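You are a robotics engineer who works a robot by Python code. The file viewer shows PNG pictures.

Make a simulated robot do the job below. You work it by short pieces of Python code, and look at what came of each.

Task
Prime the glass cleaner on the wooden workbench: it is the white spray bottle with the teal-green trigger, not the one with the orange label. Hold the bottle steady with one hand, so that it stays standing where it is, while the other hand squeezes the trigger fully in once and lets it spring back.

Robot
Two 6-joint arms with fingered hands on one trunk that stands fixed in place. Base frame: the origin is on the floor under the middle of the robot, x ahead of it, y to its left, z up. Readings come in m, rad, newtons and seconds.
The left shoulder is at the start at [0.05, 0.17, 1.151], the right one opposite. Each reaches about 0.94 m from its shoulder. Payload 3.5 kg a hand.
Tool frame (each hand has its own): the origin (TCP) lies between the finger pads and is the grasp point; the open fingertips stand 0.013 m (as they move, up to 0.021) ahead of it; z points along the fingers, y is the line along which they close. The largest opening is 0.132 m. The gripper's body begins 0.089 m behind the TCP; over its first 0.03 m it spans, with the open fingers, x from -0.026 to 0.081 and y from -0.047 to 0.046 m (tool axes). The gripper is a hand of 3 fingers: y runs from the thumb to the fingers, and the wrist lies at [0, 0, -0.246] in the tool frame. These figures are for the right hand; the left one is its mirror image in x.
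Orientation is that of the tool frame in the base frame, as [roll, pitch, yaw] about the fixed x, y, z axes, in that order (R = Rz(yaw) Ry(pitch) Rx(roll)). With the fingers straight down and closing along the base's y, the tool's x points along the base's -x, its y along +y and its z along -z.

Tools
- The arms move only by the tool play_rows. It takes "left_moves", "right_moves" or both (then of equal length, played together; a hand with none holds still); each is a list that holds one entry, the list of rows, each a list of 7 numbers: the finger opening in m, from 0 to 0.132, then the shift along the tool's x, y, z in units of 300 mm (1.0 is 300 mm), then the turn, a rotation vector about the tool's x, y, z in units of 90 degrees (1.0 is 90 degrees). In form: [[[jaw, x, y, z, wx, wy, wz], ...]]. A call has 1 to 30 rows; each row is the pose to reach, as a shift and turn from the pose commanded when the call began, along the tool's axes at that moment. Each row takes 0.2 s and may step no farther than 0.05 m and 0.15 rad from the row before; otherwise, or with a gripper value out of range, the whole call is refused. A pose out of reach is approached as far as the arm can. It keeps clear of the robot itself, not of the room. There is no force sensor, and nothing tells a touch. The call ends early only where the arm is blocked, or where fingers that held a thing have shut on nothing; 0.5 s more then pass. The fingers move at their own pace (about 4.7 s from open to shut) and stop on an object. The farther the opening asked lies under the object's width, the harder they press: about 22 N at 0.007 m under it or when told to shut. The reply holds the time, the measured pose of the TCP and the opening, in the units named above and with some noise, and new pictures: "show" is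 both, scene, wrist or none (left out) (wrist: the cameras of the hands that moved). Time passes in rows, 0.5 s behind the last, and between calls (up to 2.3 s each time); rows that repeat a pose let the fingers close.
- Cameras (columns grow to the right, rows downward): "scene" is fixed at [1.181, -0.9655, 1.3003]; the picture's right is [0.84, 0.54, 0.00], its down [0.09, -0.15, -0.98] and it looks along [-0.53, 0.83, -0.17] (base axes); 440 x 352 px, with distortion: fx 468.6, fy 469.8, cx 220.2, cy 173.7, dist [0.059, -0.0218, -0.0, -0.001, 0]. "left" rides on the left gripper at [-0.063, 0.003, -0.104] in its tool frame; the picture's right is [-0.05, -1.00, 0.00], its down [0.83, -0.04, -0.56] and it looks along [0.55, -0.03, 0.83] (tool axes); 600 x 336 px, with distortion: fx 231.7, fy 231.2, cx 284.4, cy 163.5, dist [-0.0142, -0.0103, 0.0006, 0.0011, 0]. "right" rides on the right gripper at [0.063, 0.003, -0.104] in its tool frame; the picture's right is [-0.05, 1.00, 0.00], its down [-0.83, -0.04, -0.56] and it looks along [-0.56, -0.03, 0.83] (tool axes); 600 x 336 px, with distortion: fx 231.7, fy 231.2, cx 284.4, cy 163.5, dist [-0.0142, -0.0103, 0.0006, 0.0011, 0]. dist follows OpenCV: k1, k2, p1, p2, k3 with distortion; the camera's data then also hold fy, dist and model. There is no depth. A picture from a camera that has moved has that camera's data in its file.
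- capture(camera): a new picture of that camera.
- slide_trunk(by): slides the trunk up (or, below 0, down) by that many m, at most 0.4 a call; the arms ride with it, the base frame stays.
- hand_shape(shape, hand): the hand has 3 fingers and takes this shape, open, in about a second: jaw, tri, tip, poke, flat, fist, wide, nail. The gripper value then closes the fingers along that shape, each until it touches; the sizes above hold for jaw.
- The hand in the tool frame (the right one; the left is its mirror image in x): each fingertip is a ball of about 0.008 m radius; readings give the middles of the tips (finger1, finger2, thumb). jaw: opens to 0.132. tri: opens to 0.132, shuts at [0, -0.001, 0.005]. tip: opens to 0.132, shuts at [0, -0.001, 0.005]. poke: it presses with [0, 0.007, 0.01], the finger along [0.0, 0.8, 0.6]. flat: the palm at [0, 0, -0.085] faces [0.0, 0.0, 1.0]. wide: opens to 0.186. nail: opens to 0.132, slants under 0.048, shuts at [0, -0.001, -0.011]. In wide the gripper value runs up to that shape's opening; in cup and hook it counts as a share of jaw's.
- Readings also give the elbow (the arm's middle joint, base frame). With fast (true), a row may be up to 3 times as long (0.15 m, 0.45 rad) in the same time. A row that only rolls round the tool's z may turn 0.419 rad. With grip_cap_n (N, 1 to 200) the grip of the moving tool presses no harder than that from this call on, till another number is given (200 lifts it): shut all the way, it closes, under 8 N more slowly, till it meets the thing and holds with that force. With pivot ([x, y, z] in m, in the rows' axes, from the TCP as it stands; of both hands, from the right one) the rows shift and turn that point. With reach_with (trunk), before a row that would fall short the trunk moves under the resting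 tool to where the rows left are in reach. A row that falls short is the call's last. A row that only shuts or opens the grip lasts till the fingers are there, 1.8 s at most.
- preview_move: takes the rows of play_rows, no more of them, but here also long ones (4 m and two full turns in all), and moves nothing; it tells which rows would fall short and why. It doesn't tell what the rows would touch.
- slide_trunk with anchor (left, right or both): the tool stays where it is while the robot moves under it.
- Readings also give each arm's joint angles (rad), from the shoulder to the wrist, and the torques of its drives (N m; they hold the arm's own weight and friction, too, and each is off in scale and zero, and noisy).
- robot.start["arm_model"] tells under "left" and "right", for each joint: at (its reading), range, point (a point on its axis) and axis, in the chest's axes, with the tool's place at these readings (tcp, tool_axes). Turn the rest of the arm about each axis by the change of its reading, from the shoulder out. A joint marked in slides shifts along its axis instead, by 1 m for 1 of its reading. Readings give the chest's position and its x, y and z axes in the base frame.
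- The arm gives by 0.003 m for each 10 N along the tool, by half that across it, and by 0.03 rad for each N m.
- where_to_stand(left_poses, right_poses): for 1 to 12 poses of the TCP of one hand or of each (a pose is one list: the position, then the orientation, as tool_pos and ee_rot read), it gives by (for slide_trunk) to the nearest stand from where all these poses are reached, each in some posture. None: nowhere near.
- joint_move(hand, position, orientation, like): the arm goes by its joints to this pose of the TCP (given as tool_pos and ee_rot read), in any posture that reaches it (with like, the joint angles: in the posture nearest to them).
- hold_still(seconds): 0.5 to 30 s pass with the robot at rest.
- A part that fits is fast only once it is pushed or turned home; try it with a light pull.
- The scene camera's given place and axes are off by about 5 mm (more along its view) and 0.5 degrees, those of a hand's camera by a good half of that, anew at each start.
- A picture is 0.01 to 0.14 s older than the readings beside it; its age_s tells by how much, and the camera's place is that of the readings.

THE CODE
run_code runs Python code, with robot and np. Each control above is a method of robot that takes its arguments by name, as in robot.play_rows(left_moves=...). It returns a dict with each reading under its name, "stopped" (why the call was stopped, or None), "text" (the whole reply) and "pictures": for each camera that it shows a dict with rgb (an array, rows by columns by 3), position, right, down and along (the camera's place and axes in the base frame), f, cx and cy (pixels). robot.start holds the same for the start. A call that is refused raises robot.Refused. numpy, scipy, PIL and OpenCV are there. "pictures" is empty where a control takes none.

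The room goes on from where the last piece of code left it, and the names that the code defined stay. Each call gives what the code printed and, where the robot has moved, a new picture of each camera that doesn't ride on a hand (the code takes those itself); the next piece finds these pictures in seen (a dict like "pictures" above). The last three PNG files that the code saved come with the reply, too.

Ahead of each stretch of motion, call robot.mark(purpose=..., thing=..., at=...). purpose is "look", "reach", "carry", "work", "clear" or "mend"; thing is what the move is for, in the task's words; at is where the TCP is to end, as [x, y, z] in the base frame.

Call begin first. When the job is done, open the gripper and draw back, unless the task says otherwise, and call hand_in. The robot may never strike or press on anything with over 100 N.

Request:
begin()

```text
The code runs in /workdir/runs/start0.
clock: 0.0
left_tool_pos: [0.6102, 0.2741, 1.1424]
left_ee_rot: [3.141, -0.001, -3.141]
left_grip_width: 0.1316
left_shape: jaw
left_fingertips: [[-0.0119, 0.0735, 0.0052], [0.0119, 0.0733, 0.0053], [0.0002, -0.0745, 0.0045]]
left_joint angles: [0.185, 1.967, 0.0, 0.197, 0.0, -1.965, 1.386]
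left_joint torques: [-0.87, 16.56, -0.12, 5.31, 0.02, 0.04, 0.14]
left_elbow: [0.5197, 0.2593, 1.3523]
right_tool_pos: [0.5741, -0.347, 1.1698]
right_ee_rot: [-3.142, 0.007, -3.141]
right_grip_width: 0.1317
right_shape: jaw
right_fingertips: [[0.0111, 0.0744, 0.0049], [-0.0114, 0.0743, 0.0049], [0.0001, -0.0752, 0.0036]]
right_joint angles: [0.328, 2.018, 0.0, 0.19, 0.0, -2.011, -1.899]
right_joint torques: [-0.21, 12.4, -0.7, 11.55, 0.13, -0.31, 0.02]
right_elbow: [0.4855, -0.318, 1.3701]
trunk travel left (down, up): [-0.636, 0.074]
chest position: [0.0003, -0.0009, 1.1509]
chest axes: [[1.0, 0.0002, -0.0002], [-0.0002, 1.0, 0.0001], [0.0002, -0.0001, 1.0]]
at 0 s; pictures: scene
```

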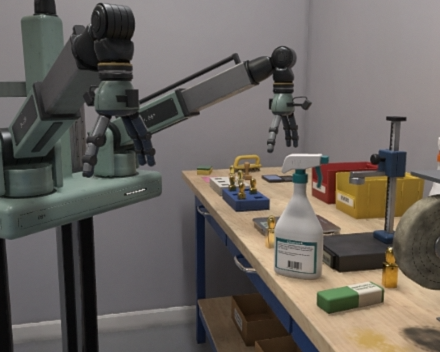

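```python
from PIL import Image
import cv2, json
print(robot.start.keys())
print(json.dumps(robot.start['arm_model'],default=str))
P={}
for c in ['scene','left','right']:
    r=robot.capture(camera=c)
    p=r['pictures'][c]; P[c]=p
    print(c,{k:v for k,v in p.items() if k!='rgb'})
    im=Image.fromarray(p['rgb']); s=3 if c=='scene' else 2
    im.resize((im.width*s,im.height*s),Image.LANCZOS).save(c+'.png')
print(r['text'])
```

```text
dict_keys(['stopped', 'text', 'clock', 'left_tool_pos', 'left_ee_rot', 'left_grip_width', 'left_shape', 'left_fingertips', 'left_joint angles', 'left_joint torques', 'left_elbow', 'right_tool_pos', 'right_ee_rot', 'right_grip_width', 'right_shape', 'right_fingertips', 'right_joint angles', 'right_joint torques', 'right_elbow', 'trunk travel left (down, up)', 'chest position', 'chest axes', 'pictures', 'arm_model'])
{"left": {"at": [0.18466, 1.96629, 0.00017, 0.19792, 0.0, -1.96594, 1.38632], "range": [[-1.8675, 1.8675], [0.66323, 2.40855], [0.0, 0.0], [0.0, 0.27925], [-2.86234, 2.86234], [-2.00713, 2.00713], [-3.00197, 3.00197]], "point": [[0.0498, 0.1701, -0.1293], [0.0497, 0.1701, 0.0007], [0.3219, 0.2209, 0.1163], [0.5196, 0.2579, 0.2004], [0.5196, 0.2579, 0.2004], [0.6103, 0.2748, 0.2389], [0.6103, 0.2748, 0.1739]], "axis": [[-0.0002, 0.0001, 1.0], [0.1836, -0.983, 0.0001], [0.0, 0.0, 0.0], [0.907, 0.1695, 0.3855], [-0.907, -0.1695, -0.3855], [0.1836, -0.983, 0.0001], [-0.0005, 0.0, 1.0]], "slides": [false, false, false, true, false, false, false], "tcp": [0.6104, 0.2748, -0.0074], "tool_axes": [[-1.0, -0.0001, -0.0005], [-0.0001, 1.0, 0.0], [0.0005, 0.0, -1.0]]}, "right": {"at": [0.32742, 2.0183, 0.0, 0.19042, 0.00017, -2.0101, -1.89822], "range": [[-1.8675, 1.8675], [0.66323, 2.40855], [0.0, 0.0], [0.0, 0.27925], [-2.86234, 2.86234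], [-2.00713, 2.00713], [-3.00197, 3.00197]], "point": [[0.0498, -0.1699, -0.1293], [0.0497, -0.1699, 0.0007], [0.3058, -0.2569, 0.1306], [0.4855, -0.3179, 0.2218], [0.4855, -0.3179, 0.2218], [0.5708, -0.3468, 0.2651], [0.5714, -0.347, 0.2001]], "axis": [[0.0002, -0.0001, -1.0], [-0.3215, -0.9469, 0.0], [0.0, 0.0, 0.0], [0.8535, -0.2898, 0.433], [0.8535, -0.2898, 0.433], [-0.3215, -0.9469, -0.0001], [0.0081, -0.0027, -1.0]], "slides": [false, false, false, true, false, false, false], "tcp": [0.5728, -0.3475, 0.0187], "tool_axes": [[-1.0, -0.0002, -0.0081], [-0.0002, 1.0, -0.0027], [0.0081, -0.0027, -1.0]]}}
scene {'position': array([ 1.181 , -0.9655,  1.3003]), 'right': array([0.8445, 0.5356, 0.    ]), 'down': array([ 0.0927, -0.1462, -0.9849]), 'along': array([-0.5275,  0.8317, -0.1731]), 'f': 468.6, 'cx': 220.2, 'cy': 173.7, 'fy': 469.8, 'dist': array([ 0.059 , -0.0218, -0.    , -0.001 ,  0.    ]), 'model': 'radial', 'age_s': 0.058}
left {'position': array([0.673 , 0.2781, 1.2455]), 'right': array([ 5.230e-02, -9.986e-01,  1.000e-04]), 'down': array([-0.8299, -0.0434,  0.5562]), 'along': array([-0.5554, -0.0292, -0.8311]), 'f': 231.7, 'cx': 284.4, 'cy': 163.5, 'fy': 231.2, 'dist': array([-0.0142, -0.0103,  0.0006,  0.0011,  0.    ]), 'model': 'radial', 'age_s': 0.033}
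right {'position': array([ 0.5099, -0.344 ,  1.272 ]), 'right': array([ 0.0521,  0.9987, -0.0034]), 'down': array([ 0.8266, -0.0413,  0.5612]), 'along': array([ 0.5603, -0.032 , -0.8277]), 'f': 231.7, 'cx': 284.4, 'cy': 163.5, 'fy': 231.2, 'dist': array([-0.0142, -0.0103,  0.0006,  0.0011,  0.    ]), 'model': 'radial', 'age_s': 0.052}
taken
at 0 s; pictures: scene.png, left.png, right.png
```

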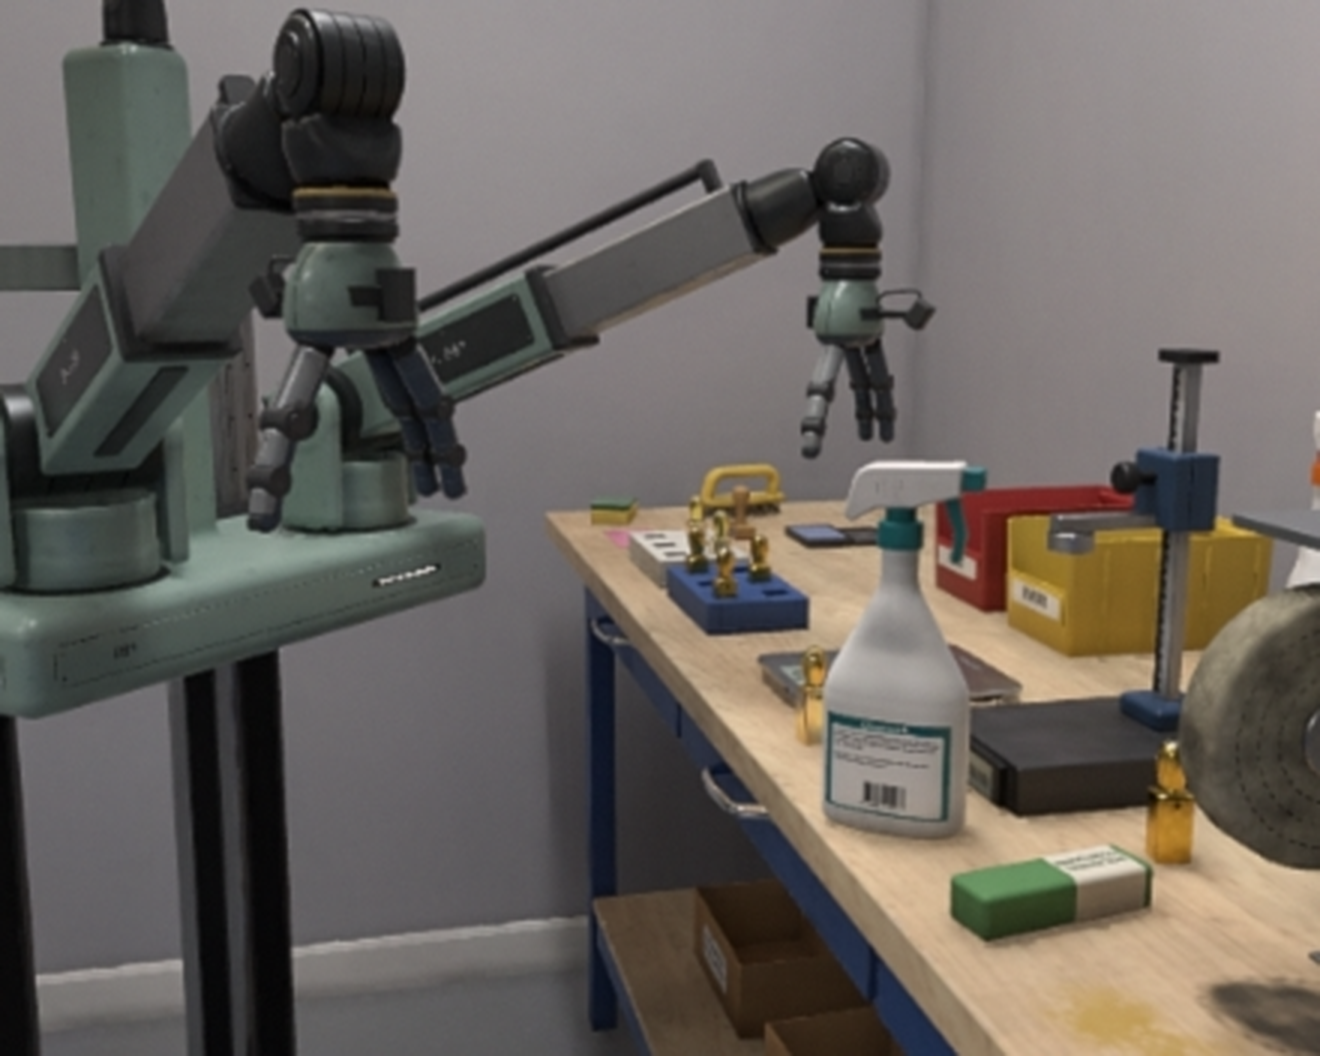

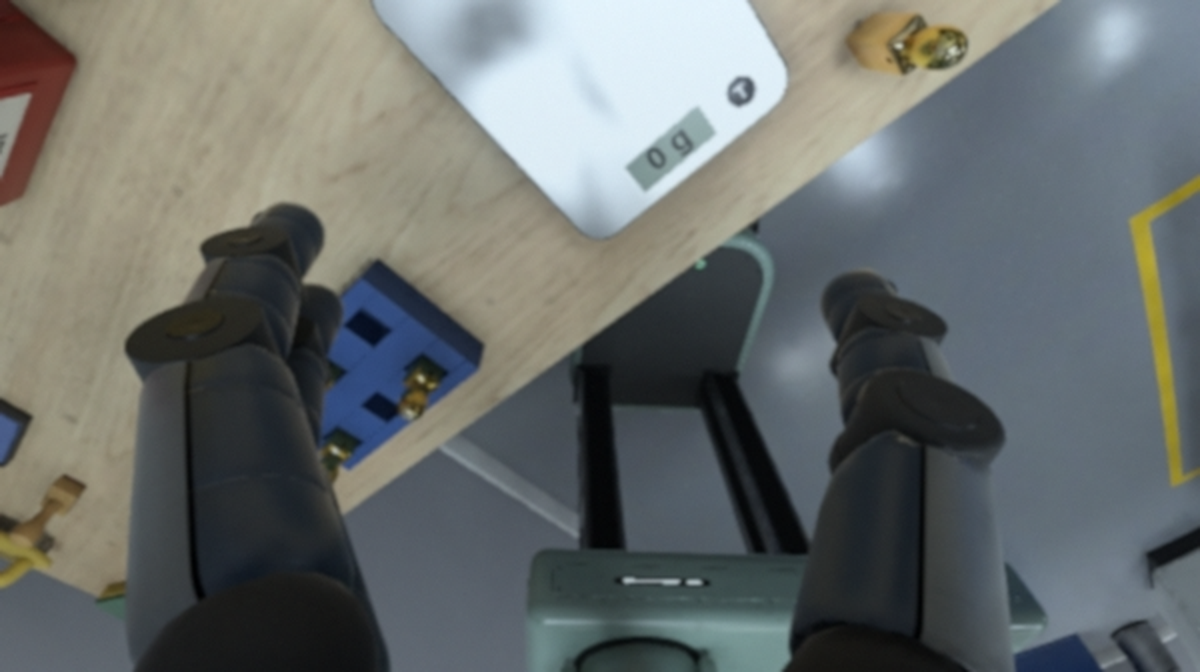

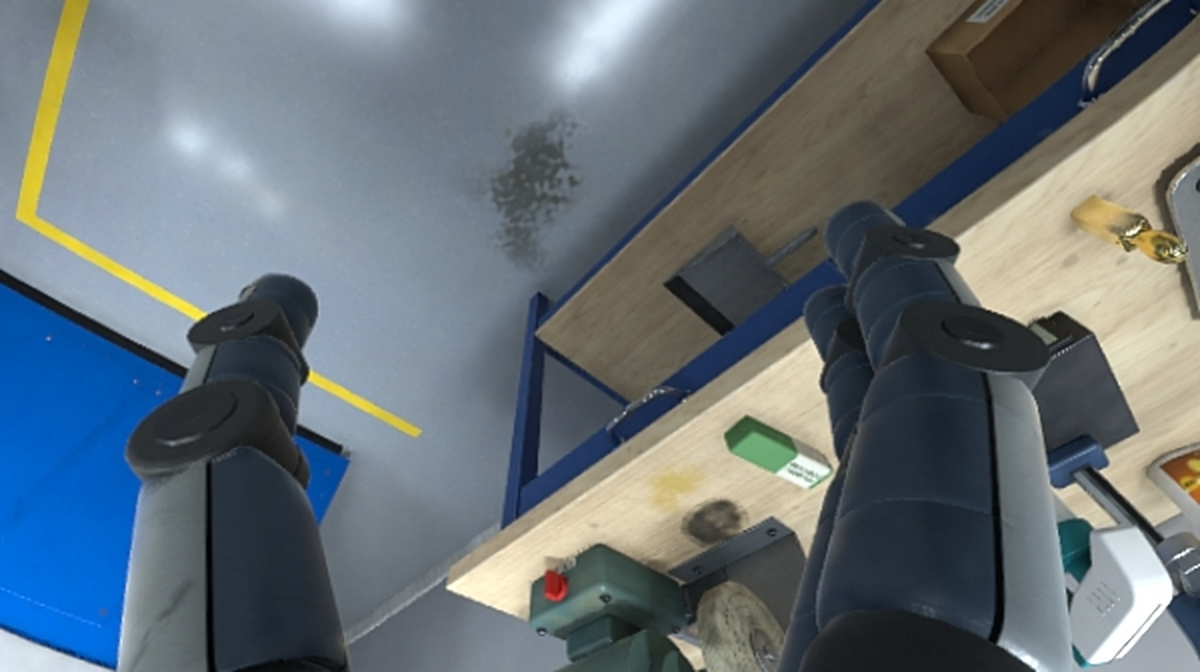

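```python
from scipy.spatial.transform import Rotation as Rot
def Kof(p): return np.array([[p['f'],0,p['cx']],[0,p['fy'],p['cy']],[0,0,1.]])
def Rof(p): return np.array([p['right'],p['down'],p['along']])
def ray(p,u,v):
    x=cv2.undistortPoints(np.array([[[u,v]]],float),Kof(p),np.array(p['dist'],float))[0,0]
    d=Rof(p).T@np.array([x[0],x[1],1]); return np.array(p['position']),d/np.linalg.norm(d)
def proj(p,X):
    X=np.atleast_2d(np.array(X,float)); Y=(X-p['position'])@Rof(p).T
    uv,_=cv2.projectPoints(Y,np.zeros(3),np.zeros(3),Kof(p),np.array(p['dist'],float)); return uv[:,0]
def tri(*obs):
    A=np.zeros((3,3));b=np.zeros(3)
    for p,u,v in obs:
        o,d=ray(p,u,v);M=np.eye(3)-np.outer(d,d);A+=M;b+=M@o
    X=np.linalg.solve(A,b)
    return X,[np.round(proj(p,X)[0]-[u,v],1) for p,u,v in obs]
def onz(p,u,v,z):
    o,d=ray(p,u,v);return o+d*(z-o[2])/d[2]
def crop(p,box,s,name,grid=10,pts=None):
    rgb=p['rgb'] if isinstance(p,dict) else p
    x0,y0,x1,y1=box
    im=cv2.resize(np.ascontiguousarray(rgb[y0:y1,x0:x1]),None,fx=s,fy=s,interpolation=cv2.INTER_CUBIC)
    for x in range((x0//grid+1)*grid,x1,grid):
        X=int((x-x0+.5)*s); cv2.line(im,(X,0),(X,8),(255,255,0),1); cv2.putText(im,str(x),(X-12,20),0,.38,(255,255,0),1)
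        for y in range((y0//grid+1)*grid,y1,grid):
            cv2.circle(im,(X,int((y-y0+.5)*s)),1,(255,0,0),-1)
    for y in range((y0//grid+1)*grid,y1,grid):
        Y=int((y-y0+.5)*s); cv2.line(im,(0,Y),(8,Y),(255,255,0),1); cv2.putText(im,str(y),(10,Y+4),0,.38,(255,255,0),1)
    if pts is not None:
        for u,v in pts: cv2.circle(im,(int((u-x0+.5)*s),int((v-y0+.5)*s)),2,(255,0,255),-1)
    Image.fromarray(im).save(name)
def avg(c,n=8):
    ps=[robot.capture(camera=c)['pictures'][c] for i in range(n)]
    p=dict(ps[-1]); p['rgb']=np.mean([q['rgb'] for q in ps],0).round().astype(np.uint8)
    for k in ['position','right','down','along']: p[k]=np.mean([q[k] for q in ps],0)
    return p
S0=avg('scene');R0=avg('right',4);L0=avg('left',4)
crop(S0,(260,140,350,230),11,'a.png')
crop(S0,(250,140,440,320),6,'b.png')
crop(R0,(440,200,600,336),7,'c.png')
print(tri((S0,271,219),(L0,472,23),(R0,584,124)))
print(robot.capture(camera='scene')['text'])
```

```text
(array([0.6683414 , 0.08793915, 0.97552999]), [array([0.4, 1. ]), array([-2.9,  6.7]), array([-0.3,  3.7])])
taken
at 0 s; pictures: a.png, b.png, c.png
```

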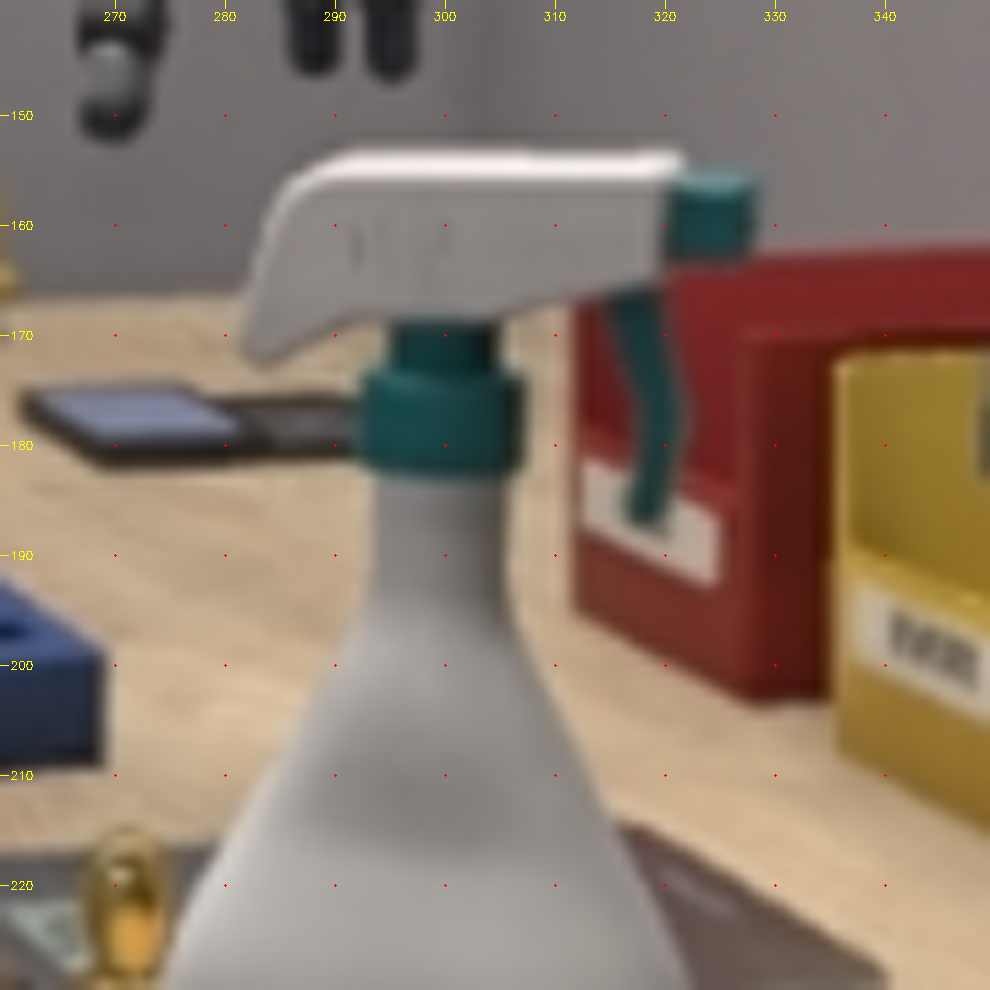

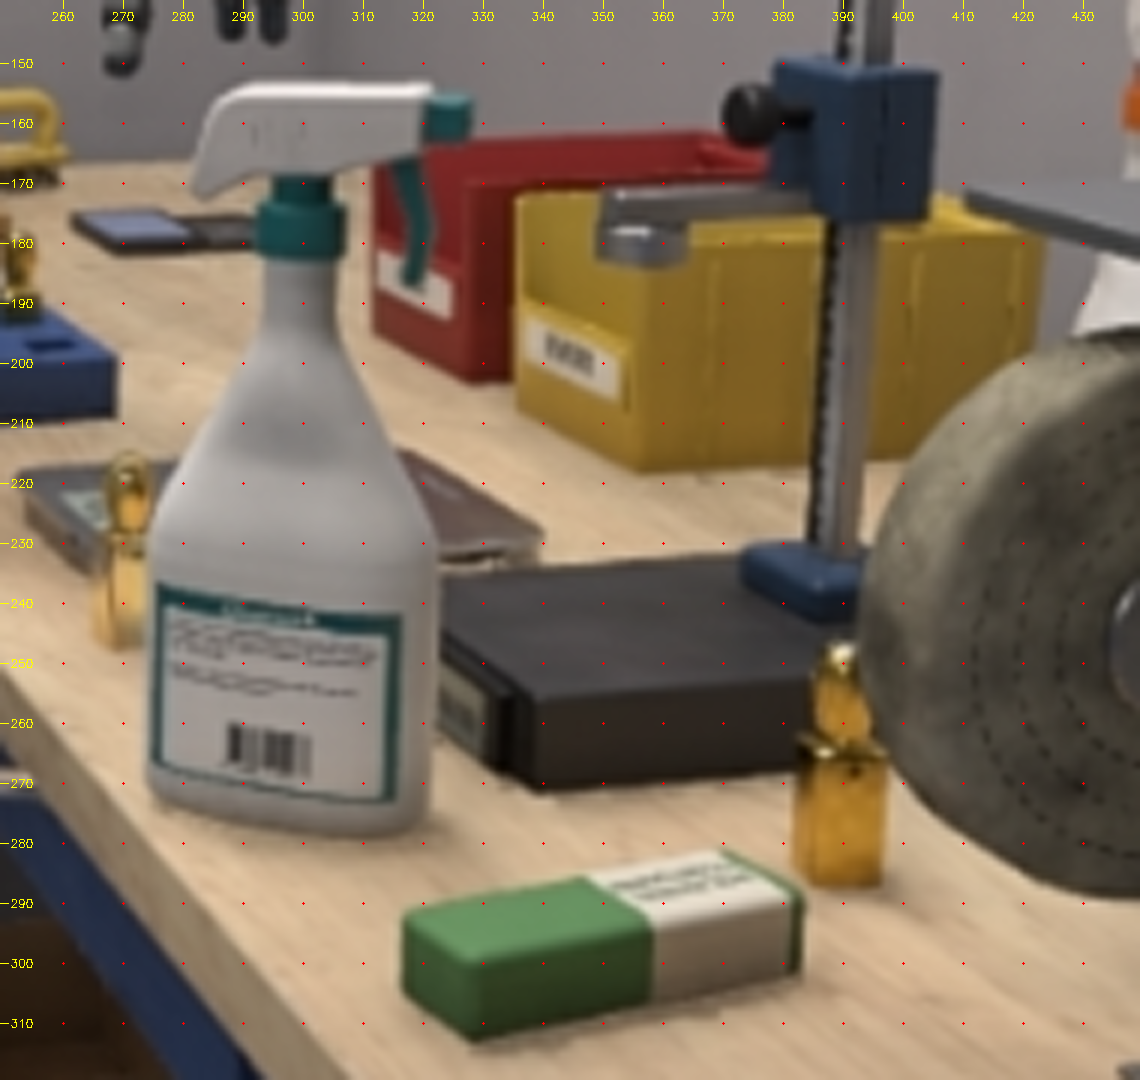

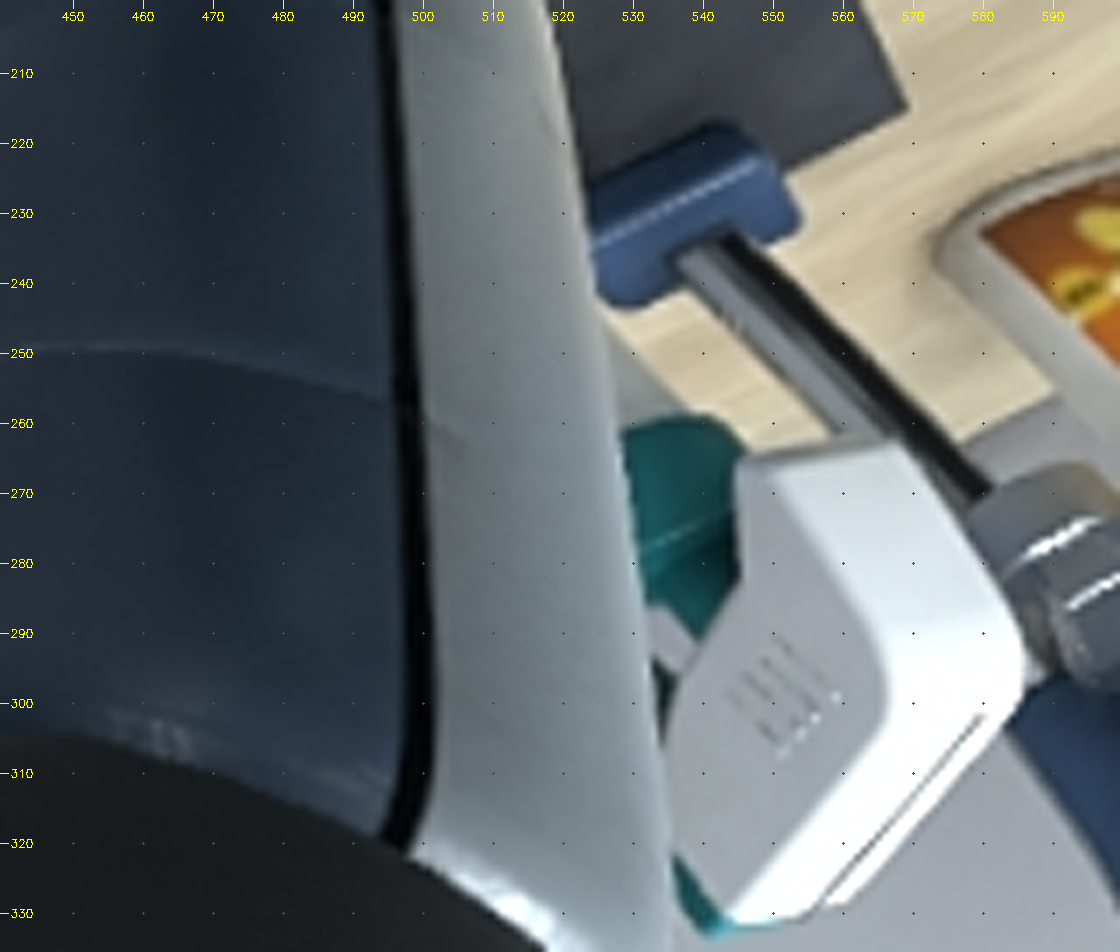

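```python
np.set_printoptions(precision=4,suppress=True,linewidth=160)
print('tail near',tri((S0,282,172),(R0,546,265)))
print('front top near',tri((S0,320.3,155.7),(R0,543,331)))
print('front top far',tri((S0,321.5,153.5),(R0,558,329)))
print('shoulder near',tri((S0,287,157),(R0,566,299)))
crop(R0,(340,170,440,260),10,'a.png')
crop(R0,(480,70,600,230),7,'b.png')
print('eraser',tri((S0,328.5,299.5),(R0,366,225)),tri((S0,316.7,292),(R0,377,213)))
for z in [0.90,0.91,0.92]:
    print(z,[onz(S0,u,v,z)[:2] for u,v in [(182.5,171),(250,252),(330,345),(275,273),(312,278.5),(321,275),(271,247),(339,271.5),(390,287)]])
    print('   ',[onz(L0,u,v,z)[:2] for u,v in [(530,0),(175,255),(438,22)]],[onz(R0,u,v,z)[:2] for u,v in [(545,104),(224,293),(600,47)]])
```

```text
tail near (array([ 0.7624, -0.0592,  1.1288]), [array([-0.2,  0.6]), array([1.1, 1.1])])
front top near (array([ 0.842 , -0.0472,  1.1687]), [array([-0.1,  0.4]), array([0.6, 0.7])])
front top far (array([ 0.838 , -0.0298,  1.1707]), [array([-0.1,  0.5]), array([0.7, 0.9])])
shoulder near (array([ 0.7731, -0.0583,  1.1627]), [array([-0. ,  0.1]), array([0.3, 0.2])])
eraser (array([ 0.9169, -0.1858,  0.928 ]), [array([-0.7,  0.8]), array([0.6, 0.7])]) (array([ 0.8856, -0.1651,  0.9253]), [array([-1.3,  1.6]), array([1.2, 1.5])])
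0.9 [array([-0.2437,  0.9219]), array([0.6364, 0.034 ]), array([ 0.9555, -0.2817]), array([ 0.7504, -0.0575]), array([ 0.8314, -0.0422]), array([ 0.8408, -0.0127]), array([0.664 , 0.0974]), array([0.8675, 0.0289]), array([0.9829, 0.004 ])]
    [array([ 0.7084, -0.0313]), array([0.1565, 0.5213]), array([0.6724, 0.0799])] [array([0.661 , 0.0902]), array([ 1.248 , -0.5757]), array([0.5657, 0.144 ])]
0.91 [array([-0.2081,  0.8747]), array([0.65  , 0.0091]), array([ 0.9611, -0.2988]), array([ 0.7611, -0.0802]), array([ 0.8401, -0.0652]), array([ 0.8493, -0.0365]), array([0.6769, 0.0709]), array([0.8753, 0.0041]), array([ 0.9879, -0.0202])]
    [array([ 0.7074, -0.0224]), array([0.1715, 0.5143]), array([0.6724, 0.0857])] [array([0.6569, 0.0786]), array([ 1.2281, -0.5695]), array([0.5642, 0.1309])]
0.92 [array([-0.1725,  0.8276]), array([ 0.6636, -0.0159]), array([ 0.9668, -0.3158]), array([ 0.7719, -0.1029]), array([ 0.8489, -0.0883]), array([ 0.8578, -0.0603]), array([0.6898, 0.0443]), array([ 0.8831, -0.0208]), array([ 0.9928, -0.0444])]
    [array([ 0.7063, -0.0134]), array([0.1864, 0.5072]), array([0.6724, 0.0914])] [array([0.6528, 0.0669]), array([ 1.2083, -0.5632]), array([0.5627, 0.1178])]
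at 0 s; pictures: a.png, b.png
```

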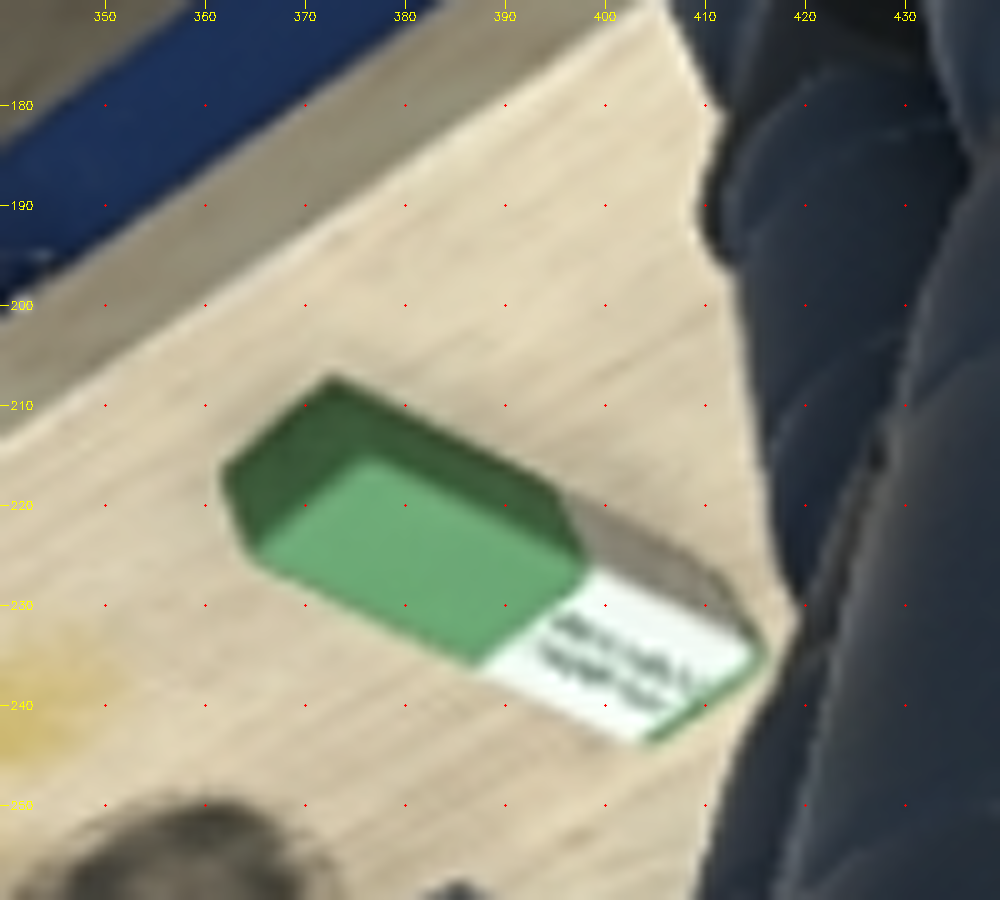

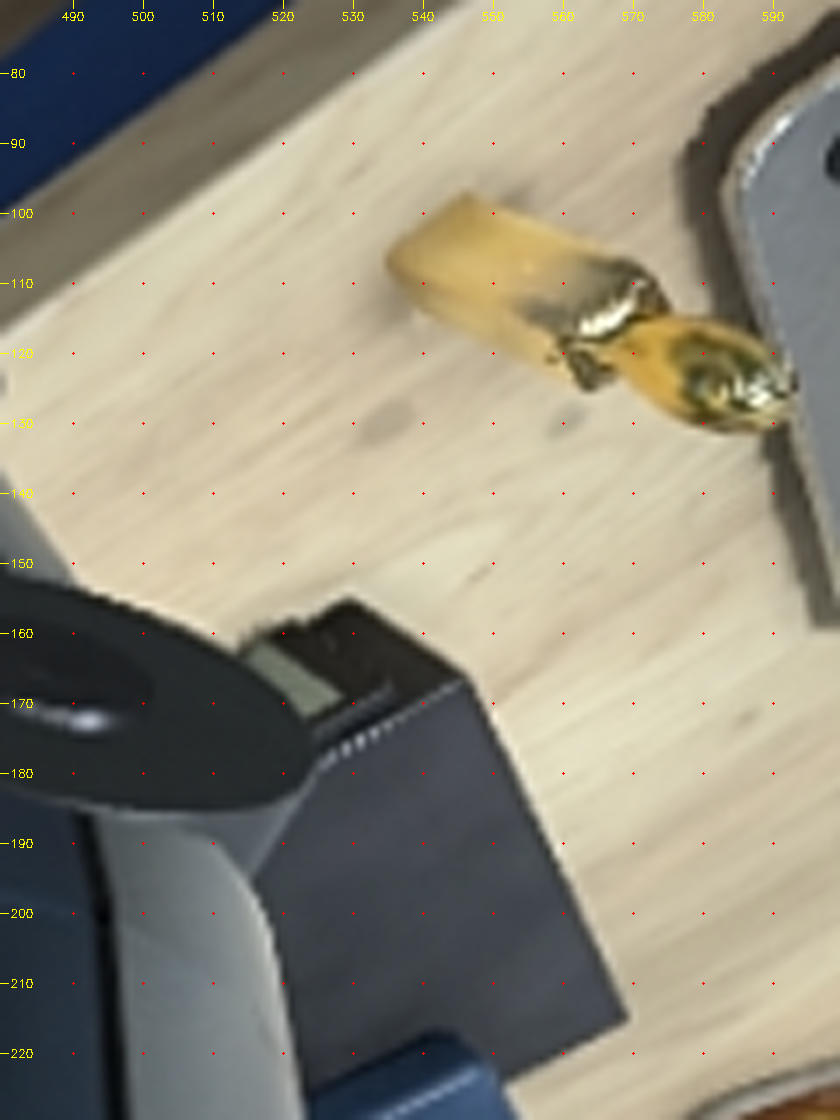

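```python
print('col base',tri((S0,389,233),(R0,541,236)))
print('disc',tri((S0,357,180),(R0,590,277)))
print('disc',tri((S0,357,174),(R0,597,288)))
ZB=0.903
print('gauge base corners',onz(R0,529.5,155,ZB),onz(S0,339,271.5,ZB),onz(R0,546,167,ZB+.034),onz(R0,569,215,ZB+.034),onz(S0,339,256,ZB+.034))
def onplane(p,u,v,c,n):
    o,d=ray(p,u,v);return o+d*((c-o)@n)/(d@n)
yaw=np.radians(10); a=np.array([np.cos(yaw),np.sin(yaw),0]); n=np.array([-a[1],a[0],0])
c=onplane(S0,299.6,178,np.array([0.8,-0.044,0]),n);print(c)
for nm,(u,v) in dict(tail=(283.5,172.8),tailb=(281.5,171),under=(292,168.5),collar_tl=(292.3,173.5),collar_bl=(292,182),collar_br=(307,182),neckl=(293.5,188),neckr=(305.5,188),neckend=(293,195),trig_top_f=(319.5,166),trig_top_b=(314.5,166.5),knee_f=(322,177.5),knee_b=(317.7,177.5),tip_f=(320.2,187.3),tip_b=(316.2,186.5),noz=(328.3,159),nozb=(327,163.3),top=(305,154.3),bodyl=(274,232),bodyr=(323,232),botl=(274,268),botr=(321.5,270)).items():
    X=onplane(S0,u,v,c,n);print(nm,round((X-c)@a,4),round(X[2],4))
```

```text
col base (array([0.9363, 0.185 , 0.9608]), [array([-0.,  0.]), array([ 0., -0.])])
disc (array([0.8715, 0.1207, 1.0944]), [array([-0.1,  0.2]), array([0.3, 0.2])])
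disc (array([0.8723, 0.1171, 1.1114]), [array([ 0.2, -0.7]), array([-0.9, -1. ])])
gauge base corners [0.763  0.1129 0.903 ] [0.8698 0.0215 0.903 ] [0.7677 0.1181 0.937 ] [0.9024 0.2538 0.937 ] [0.8668 0.0264 0.937 ]
[ 0.7973 -0.0445  1.1182]
tail -0.0353 1.1271
tailb -0.0398 1.1307
under -0.017 1.1376
collar_tl -0.016 1.1268
collar_bl -0.0162 1.1083
collar_br 0.0161 1.1107
neckl -0.0126 1.0955
neckr 0.0133 1.0976
neckend -0.0133 1.0801
trig_top_f 0.041 1.1465
trig_top_b 0.0307 1.1448
knee_f 0.0471 1.1226
knee_b 0.0382 1.122
tip_f 0.0441 1.1015
tip_b 0.0357 1.1026
noz 0.0585 1.1621
nozb 0.0562 1.153
top 0.0099 1.1695
bodyl -0.0538 0.9928
bodyr 0.0534 1.0055
botl -0.0523 0.9094
botr 0.0531 0.9209
at 0 s; pictures: none, as the robot has not moved
```

```python
from scipy.optimize import least_squares
AM=robot.start['arm_model']; CH=np.array(robot.start['chest position'])
def fk(h,q,ch=CH):
    m=AM[h];R=np.eye(3);t=np.zeros(3)
    for i in range(7):
        ax=np.array(m['axis'][i]);d=q[i]-m['at'][i]
        if np.linalg.norm(ax)<.5: continue
        ax=ax/np.linalg.norm(ax)
        if m['slides'][i]: Ri=np.eye(3);ti=ax*d
        else:
            Ri=Rot.from_rotvec(ax*d).as_matrix();p=np.array(m['point'][i]);ti=p-Ri@p
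        t=R@ti+t;R=R@Ri
    return R@np.array(m['tcp'])+t+ch, R@np.array(m['tool_axes']).T
def ik(h,p,R,q0,ch=CH):
    idx=[0,1,3,4,5,6]
    def f(x):
        q=np.zeros(7);q[idx]=x;pp,RR=fk(h,q,ch)
        return np.r_[pp-p,0.2*Rot.from_matrix(RR@R.T).as_rotvec()]
    s=least_squares(f,np.array(q0)[idx]);q=np.zeros(7);q[idx]=s.x;return q
def pose(r,h): return np.array(r[h+'_tool_pos']),Rot.from_euler('xyz',r[h+'_ee_rot']).as_matrix()
Z=np.array([0,0,1.])
def Rright(yaw,pitch):
    yaw,pitch=np.radians([yaw,pitch]);a=np.array([np.cos(yaw),np.sin(yaw),0]);n=np.array([-a[1],a[0],0])
    z=a*np.cos(pitch)-Z*np.sin(pitch);return np.c_[np.cross(n,z),n,z]
def Rleft(yaw,tilt,pitch=0):
    yaw,tilt,pitch=np.radians([yaw,tilt,pitch]);a=np.array([np.cos(yaw),np.sin(yaw),0]);n=np.array([-a[1],a[0],0])
    y=-a*np.cos(tilt)-Z*np.sin(tilt);z=-n;R=np.c_[np.cross(y,z),y,z]
    return R@Rot.from_rotvec([0,-pitch,0]).as_matrix()
st=robot.start
for h in ['left','right']: print(fk(h,st[h+'_joint angles']),pose(st,h))
B=np.array([0.797,-0.0445,0])
for ly in [10,13,15,18]:
    R=Rleft(ly,8);p=B+a*0.016+Z*1.104-R[:,2]*0.010
    print(ly,ik('left',p,R,[0,1.5,0,.25,1.57,-1.4,2.9]))
for back in [0,.05,.1,.12]:
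    R=Rright(10,27);p=B+Z*.958-R[:,2]*back
    print(back,ik('right',p,R,[0,1.5,0,.1,0,-.3,-1.57]))
```

```text
(array([0.6101, 0.274 , 1.1436]), array([[-1.    , -0.0001,  0.0021],
       [-0.0001,  1.    ,  0.0003],
       [-0.0021,  0.0003, -1.    ]])) (array([0.6102, 0.2741, 1.1424]), array([[-1.    , -0.0006, -0.001 ],
       [-0.0006,  1.    ,  0.0006],
       [ 0.001 ,  0.0006, -1.    ]]))
(array([ 0.5724, -0.3485,  1.1693]), array([[-1.    , -0.0003,  0.0069],
       [-0.0003,  1.    , -0.0025],
       [-0.0069, -0.0025, -1.    ]])) (array([ 0.5741, -0.347 ,  1.1698]), array([[-1.    , -0.0006,  0.007 ],
       [-0.0006,  1.    ,  0.0004],
       [-0.007 ,  0.0004, -1.    ]]))
10 [ 0.0577  1.5044  0.      0.3009  1.5785 -1.4542  2.9356]
13 [ 0.055   1.5032  0.      0.2877  1.5824 -1.3992  2.9338]
15 [ 0.0526  1.5023  0.      0.2789  1.5852 -1.362   2.9324]
18 [ 0.048   1.5011  0.      0.2659  1.5896 -1.3053  2.9301]
0 [-0.1646  1.4197  0.      0.1241  0.0284 -0.3205 -1.602 ]
0.05 [-0.1637  1.4514  0.      0.0769  0.0283 -0.3522 -1.602 ]
0.1 [-0.1626  1.4897  0.      0.0303  0.0281 -0.3906 -1.6019]
0.12 [-0.1621  1.5073  0.      0.0119  0.0281 -0.4082 -1.6019]
at 0 s; pictures: none, as the robot has not moved
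```

```python
CMD={h:pose(st,h) for h in ['left','right']}
def rows_of(h,path):
    p0,R0_=CMD[h];return [[float(g)]+list(R0_.T@(p-p0)/.3)+list(Rot.from_matrix(R0_.T@R).as_rotvec()/(np.pi/2)) for g,p,R in path]
def ease(N,f=.25):
    t=(np.arange(N)+.5)/N;v=np.minimum(1,np.minimum(t,1-t)/f);return np.cumsum(v)/v.sum()
def jpath(h,q0,p1,R1,seed,g0,g1,N):
    qa=ik(h,*CMD[h],q0);qb=ik(h,p1,R1,seed);print(h,qa,qb)
    return [(g0+(g1-g0)*min(1,s*1.5),*fk(h,qa+(qb-qa)*s)) for s in ease(N)]
RL=Rleft(17,8);pLf=B+a*0.016+Z*1.104-RL[:,2]*0.010;pL=pLf-RL[:,2]*0.065-a*0.005
RR=Rright(10,27);pRf=B+Z*.958;pR=pRf-RR[:,2]*0.115
pl=jpath('left',st['left_joint angles'],pL,RL,[0,1.5,0,.25,1.57,-1.4,2.9],.132,.082,24)
pr=jpath('right',st['right_joint angles'],pR,RR,[0,1.5,0,.1,0,-.3,-1.57],.132,.095,24)
def handpts(h,g,p,R):
    s=1 if h=='right' else -1
    L=[([0,-g/2-.009,.012],.01),([0,-g/2-.015,-.04],.016),([.012,g/2+.009,.012],.01),([-.012,g/2+.009,.012],.01),([.012,g/2+.015,-.04],.016),([-.012,g/2+.015,-.04],.016),([0,0,-.12],.05),([0,0,-.17],.045),([0,0,-.246],.05),([s*.07,0,-.11],.025)]
    return [(p+R@np.array(x),r) for x,r in L]
obs={'disc':([.872,.12,1.10],.022),'gold':([.668,.088,.975],.015),'head':([.78,-.047,1.15],.03),'body':([.775,-.048,.99],.035),'bin':([.72,.40,1.0],.06)}
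for h,pp in [('left',pl),('right',pr)]:
    for g,p,R in pp[1::2]:
        H=handpts(h,g,p,R)
        print(h,round(g,3),p,R[:,2],'minz %.3f'%min(x[2]-r for x,r in H),{k:round(min(np.linalg.norm(x-o)-r-ro for x,r in H),3) for k,(o,ro) in obs.items()})
print(robot.preview_move(left_moves=[rows_of('left',pl)],right_moves=[rows_of('right',pr)])['text'])
```

```text
left [ 0.1848  1.9647  0.      0.1974 -0.0009 -1.9657  1.3863] [ 0.1429  1.4997  0.      0.2523  1.5817 -1.4173  2.9304]
right [ 0.3256  2.0179  0.      0.1914  0.003  -2.0117 -1.8956] [-0.1622  1.5027  0.      0.0165  0.0281 -0.4036 -1.6019]
left 0.131 [0.6148 0.2677 1.138 ] [ 0.0054 -0.0258 -0.9997] minz 1.114 {'disc': np.float64(0.236), 'gold': np.float64(0.168), 'head': np.float64(0.243), 'body': np.float64(0.275), 'bin': np.float64(0.096)}
left 0.126 [0.6278 0.2481 1.1255] [ 0.0227 -0.1066 -0.994 ] minz 1.096 {'disc': np.float64(0.214), 'gold': np.float64(0.149), 'head': np.float64(0.221), 'body': np.float64(0.25), 'bin': np.float64(0.088)}
left 0.12 [0.6476 0.2145 1.1081] [ 0.0467 -0.2436 -0.9687] minz 1.069 {'disc': np.float64(0.183), 'gold': np.float64(0.125), 'head': np.float64(0.189), 'body': np.float64(0.212), 'bin': np.float64(0.091)}
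left 0.111 [0.6686 0.1743 1.0929] [ 0.0693 -0.4065 -0.911 ] minz 1.045 {'disc': np.float64(0.152), 'gold': np.float64(0.112), 'head': np.float64(0.15), 'body': np.float64(0.173), 'bin': np.float64(0.111)}
left 0.103 [0.6874 0.1359 1.084 ] [ 0.0887 -0.5602 -0.8236] minz 1.029 {'disc': np.float64(0.13), 'gold': np.float64(0.082), 'head': np.float64(0.114), 'body': np.float64(0.142), 'bin': np.float64(0.135)}
left 0.094 [0.7048 0.1013 1.0808] [ 0.1086 -0.6971 -0.7087] minz 1.023 {'disc': np.float64(0.108), 'gold': np.float64(0.048), 'head': np.float64(0.085), 'body': np.float64(0.12), 'bin': np.float64(0.151)}
left 0.086 [0.7217 0.0721 1.0825] [ 0.133  -0.8105 -0.5705] minz 1.026 {'disc': np.float64(0.09), 'gold': np.float64(0.042), 'head': np.float64(0.062), 'body': np.float64(0.107), 'bin': np.float64(0.149)}
left 0.082 [0.7389 0.0497 1.0877] [ 0.165  -0.8948 -0.4149] minz 1.035 {'disc': np.float64(0.072), 'gold': np.float64(0.061), 'head': np.float64(0.048), 'body': np.float64(0.086), 'bin': np.float64(0.121)}
left 0.082 [0.7569 0.0352 1.0946] [ 0.2072 -0.946  -0.2492] minz 1.037 {'disc': np.float64(0.053), 'gold': np.float64(0.071), 'head': np.float64(0.046), 'body': np.float64(0.069), 'bin': np.float64(0.095)}
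left 0.082 [0.7727 0.0294 1.1003] [ 0.2512 -0.9617 -0.1094] minz 1.021 {'disc': np.float64(0.035), 'gold': np.float64(0.084), 'head': np.float64(0.053), 'body': np.float64(0.065), 'bin': np.float64(0.075)}
left 0.082 [0.7826 0.0289 1.1032] [ 0.2816 -0.9592 -0.027 ] minz 1.012 {'disc': np.float64(0.024), 'gold': np.float64(0.085), 'head': np.float64(0.04), 'body': np.float64(0.066), 'bin': np.float64(0.064)}
left 0.082 [0.7859 0.0291 1.104 ] [ 0.2924 -0.9563  0.    ] minz 1.010 {'disc': np.float64(0.021), 'gold': np.float64(0.083), 'head': np.float64(0.036), 'body': np.float64(0.068), 'bin': np.float64(0.061)}
right 0.131 [ 0.58   -0.3436  1.1632] [ 0.0264 -0.0054 -0.9997] minz 1.141 {'disc': np.float64(0.448), 'gold': np.float64(0.38), 'head': np.float64(0.246), 'body': np.float64(0.284), 'bin': np.float64(0.628)}
right 0.128 [ 0.5972 -0.3326  1.1444] [ 0.085  -0.0206 -0.9962] minz 1.120 {'disc': np.float64(0.428), 'gold': np.float64(0.361), 'head': np.float64(0.226), 'body': np.float64(0.259), 'bin': np.float64(0.612)}
right 0.123 [ 0.6238 -0.312   1.1156] [ 0.1837 -0.0386 -0.9823] minz 1.088 {'disc': np.float64(0.396), 'gold': np.float64(0.33), 'head': np.float64(0.196), 'body': np.float64(0.219), 'bin': np.float64(0.583)}
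right 0.117 [ 0.6517 -0.284   1.0857] [ 0.3015 -0.048  -0.9523] minz 1.056 {'disc': np.float64(0.36), 'gold': np.float64(0.295), 'head': np.float64(0.164), 'body': np.float64(0.174), 'bin': np.float64(0.549)}
right 0.11 [ 0.6747 -0.2531  1.0608] [ 0.4161 -0.0443 -0.9083] minz 1.030 {'disc': np.float64(0.327), 'gold': np.float64(0.261), 'head': np.float64(0.138), 'body': np.float64(0.132), 'bin': np.float64(0.515)}
right 0.104 [ 0.6922 -0.2198  1.0409] [ 0.5246 -0.0285 -0.8509] minz 1.010 {'disc': np.float64(0.297), 'gold': np.float64(0.226), 'head': np.float64(0.118), 'body': np.float64(0.092), 'bin': np.float64(0.482)}
right 0.098 [ 0.7039 -0.1849  1.0259] [ 0.6246 -0.0016 -0.781 ] minz 0.995 {'disc': np.float64(0.27), 'gold': np.float64(0.191), 'head': np.float64(0.105), 'body': np.float64(0.057), 'bin': np.float64(0.449)}
right 0.095 [ 0.7095 -0.1492  1.0158] [ 0.7138  0.0348 -0.6996] minz 0.985 {'disc': np.float64(0.242), 'gold': np.float64(0.156), 'head': np.float64(0.1), 'body': np.float64(0.028), 'bin': np.float64(0.415)}
right 0.095 [ 0.7088 -0.1137  1.0103] [ 0.7902  0.0789 -0.6079] minz 0.981 {'disc': np.float64(0.218), 'gold': np.float64(0.121), 'head': np.float64(0.104), 'body': np.float64(0.016), 'bin': np.float64(0.382)}
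right 0.095 [ 0.7035 -0.0847  1.0091] [ 0.8429  0.12   -0.5246] minz 0.981 {'disc': np.float64(0.203), 'gold': np.float64(0.095), 'head': np.float64(0.114), 'body': np.float64(0.026), 'bin': np.float64(0.356)}
right 0.095 [ 0.6982 -0.0678  1.0098] [ 0.8695  0.1459 -0.4719] minz 0.975 {'disc': np.float64(0.196), 'gold': np.float64(0.079), 'head': np.float64(0.12), 'body': np.float64(0.039), 'bin': np.float64(0.34)}
right 0.095 [ 0.6961 -0.0623  1.0102] [ 0.8775  0.1547 -0.454 ] minz 0.973 {'disc': np.float64(0.195), 'gold': np.float64(0.073), 'head': np.float64(0.121), 'body': np.float64(0.044), 'bin': np.float64(0.335)}
every row is in reach
left fingertips at the last pose, as now bent (base frame): [[0.719, 0.004, 1.083], [0.716, 0.003, 1.107], [0.858, 0.048, 1.116]]
right fingertips at the last pose, as now bent (base frame): [[0.682, 0.009, 0.996], [0.692, 0.011, 1.017], [0.712, -0.137, 1.007]]
at 0 s; pictures: scene
```

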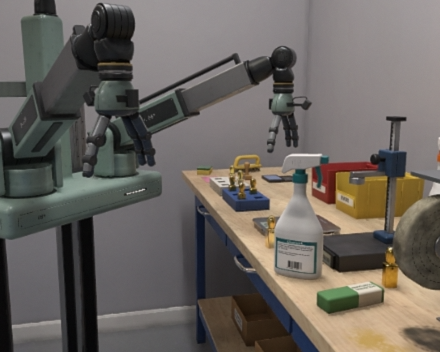

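```python
qa=ik('right',*CMD['right'],st['right_joint angles']);qb=ik('right',pR,RR,[0,1.5,0,.1,0,-.3,-1.57])
pr=[]
for s in ease(24):
    sv=np.full(7,s);sv[3]=1-max(0,1-s)**1.6;sv[0]=1-max(0,1-s)**1.2
    pr.append((.132+(.095-.132)*min(1,1.5*s),*fk('right',qa+(qb-qa)*sv)))
cb=min(np.linalg.norm(x-obs['body'][0])-r-obs['body'][1] for w in pr for x,r in handpts('right',*w))
ch=min(np.linalg.norm(x-y)-r-r2 for w,w2 in zip(pr,pl) for x,r in handpts('right',*w) for y,r2 in handpts('left',*w2))
print(cb,ch)
def play(left=None,right=None,**kw):
    args={}
    if left is not None: args['left_moves']=[rows_of('left',left)]
    if right is not None: args['right_moves']=[rows_of('right',right)]
    r=robot.play_rows(**args,**kw)
    if left is not None: CMD['left']=left[-1][1:]
    if right is not None: CMD['right']=right[-1][1:]
    print(r['text']);print('stopped',r['stopped'])
    for h in ['left','right']:
        p,R=pose(r,h);print(h,'err',p-CMD[h][0],Rot.from_matrix(R@CMD[h][1].T).as_rotvec())
    return r
def save(p,name,s=2):
    im=Image.fromarray(p['rgb']);im.resize((im.width*s,im.height*s),Image.LANCZOS).save(name)
pv=robot.preview_move(left_moves=[rows_of('left',pl)],right_moves=[rows_of('right',pr)])['text'];print(pv)
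if cb>.028 and ch>.03 and pv.startswith('every row'):
    robot.mark(purpose='reach',thing='glass cleaner bottle (right hand to its body, left hand to its trigger)',at=[float(x) for x in pR])
    r=play(pl,pr)
    S1=avg('scene');L1=avg('left',6);R1=avg('right',6)
    save(S1,'a.png',3);save(L1,'b.png');save(R1,'c.png')
```

```text
0.03669114375559994 0.05449927777473861
every row is in reach
left fingertips at the last pose, as now bent (base frame): [[0.719, 0.004, 1.083], [0.716, 0.003, 1.107], [0.858, 0.048, 1.116]]
right fingertips at the last pose, as now bent (base frame): [[0.682, 0.009, 0.996], [0.692, 0.011, 1.017], [0.712, -0.137, 1.007]]
clock: 6.0
left_tool_pos: [0.7862, 0.0312, 1.1051]
left_ee_rot: [-1.58, -1.429, -2.836]
left_grip_width: 0.0806
left_shape: jaw
left_fingertips: [[-0.0116, 0.0492, 0.0049], [0.0117, 0.0491, 0.0051], [0.0001, -0.0508, 0.0041]]
left_joint angles: [0.143, 1.504, 0.0, 0.253, 1.58, -1.419, 2.934]
left_joint torques: [-1.25, 20.21, -0.11, -2.48, 1.05, 0.08, 0.13]
left_elbow: [0.6122, 0.2528, 1.1123]
right_tool_pos: [0.6964, -0.064, 1.0087]
right_ee_rot: [-3.138, 1.097, -2.969]
right_grip_width: 0.0906
right_shape: jaw
right_fingertips: [[0.0124, 0.0548, 0.0046], [-0.0122, 0.0544, 0.0051], [0.0001, -0.0555, 0.0038]]
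right_joint angles: [-0.157, 1.501, 0.0, 0.017, 0.033, -0.403, -1.609]
right_joint torques: [-0.16, 10.56, -0.74, 0.29, 0.15, 0.57, 0.03]
right_elbow: [0.3834, -0.1159, 1.1287]
left joints allow a turn about the tool's z of: [5.934, 0.0]
right joints allow a turn about the tool's z of: [4.538, -1.396]
trunk travel left (down, up): [-0.636, 0.074]
chest position: [0.0003, -0.0006, 1.1509]
chest axes: [[1.0, 0.0, -0.0003], [0.0, 1.0, -0.0001], [0.0003, 0.0001, 1.0]]
stopped None
left err [0.0003 0.0021 0.0011] [ 0.0019 -0.0017 -0.0002]
right err [ 0.0003 -0.0017 -0.0015] [-0.0021  0.0022 -0.0051]
at 6 s; pictures: scene, a.png, b.png, c.png
```

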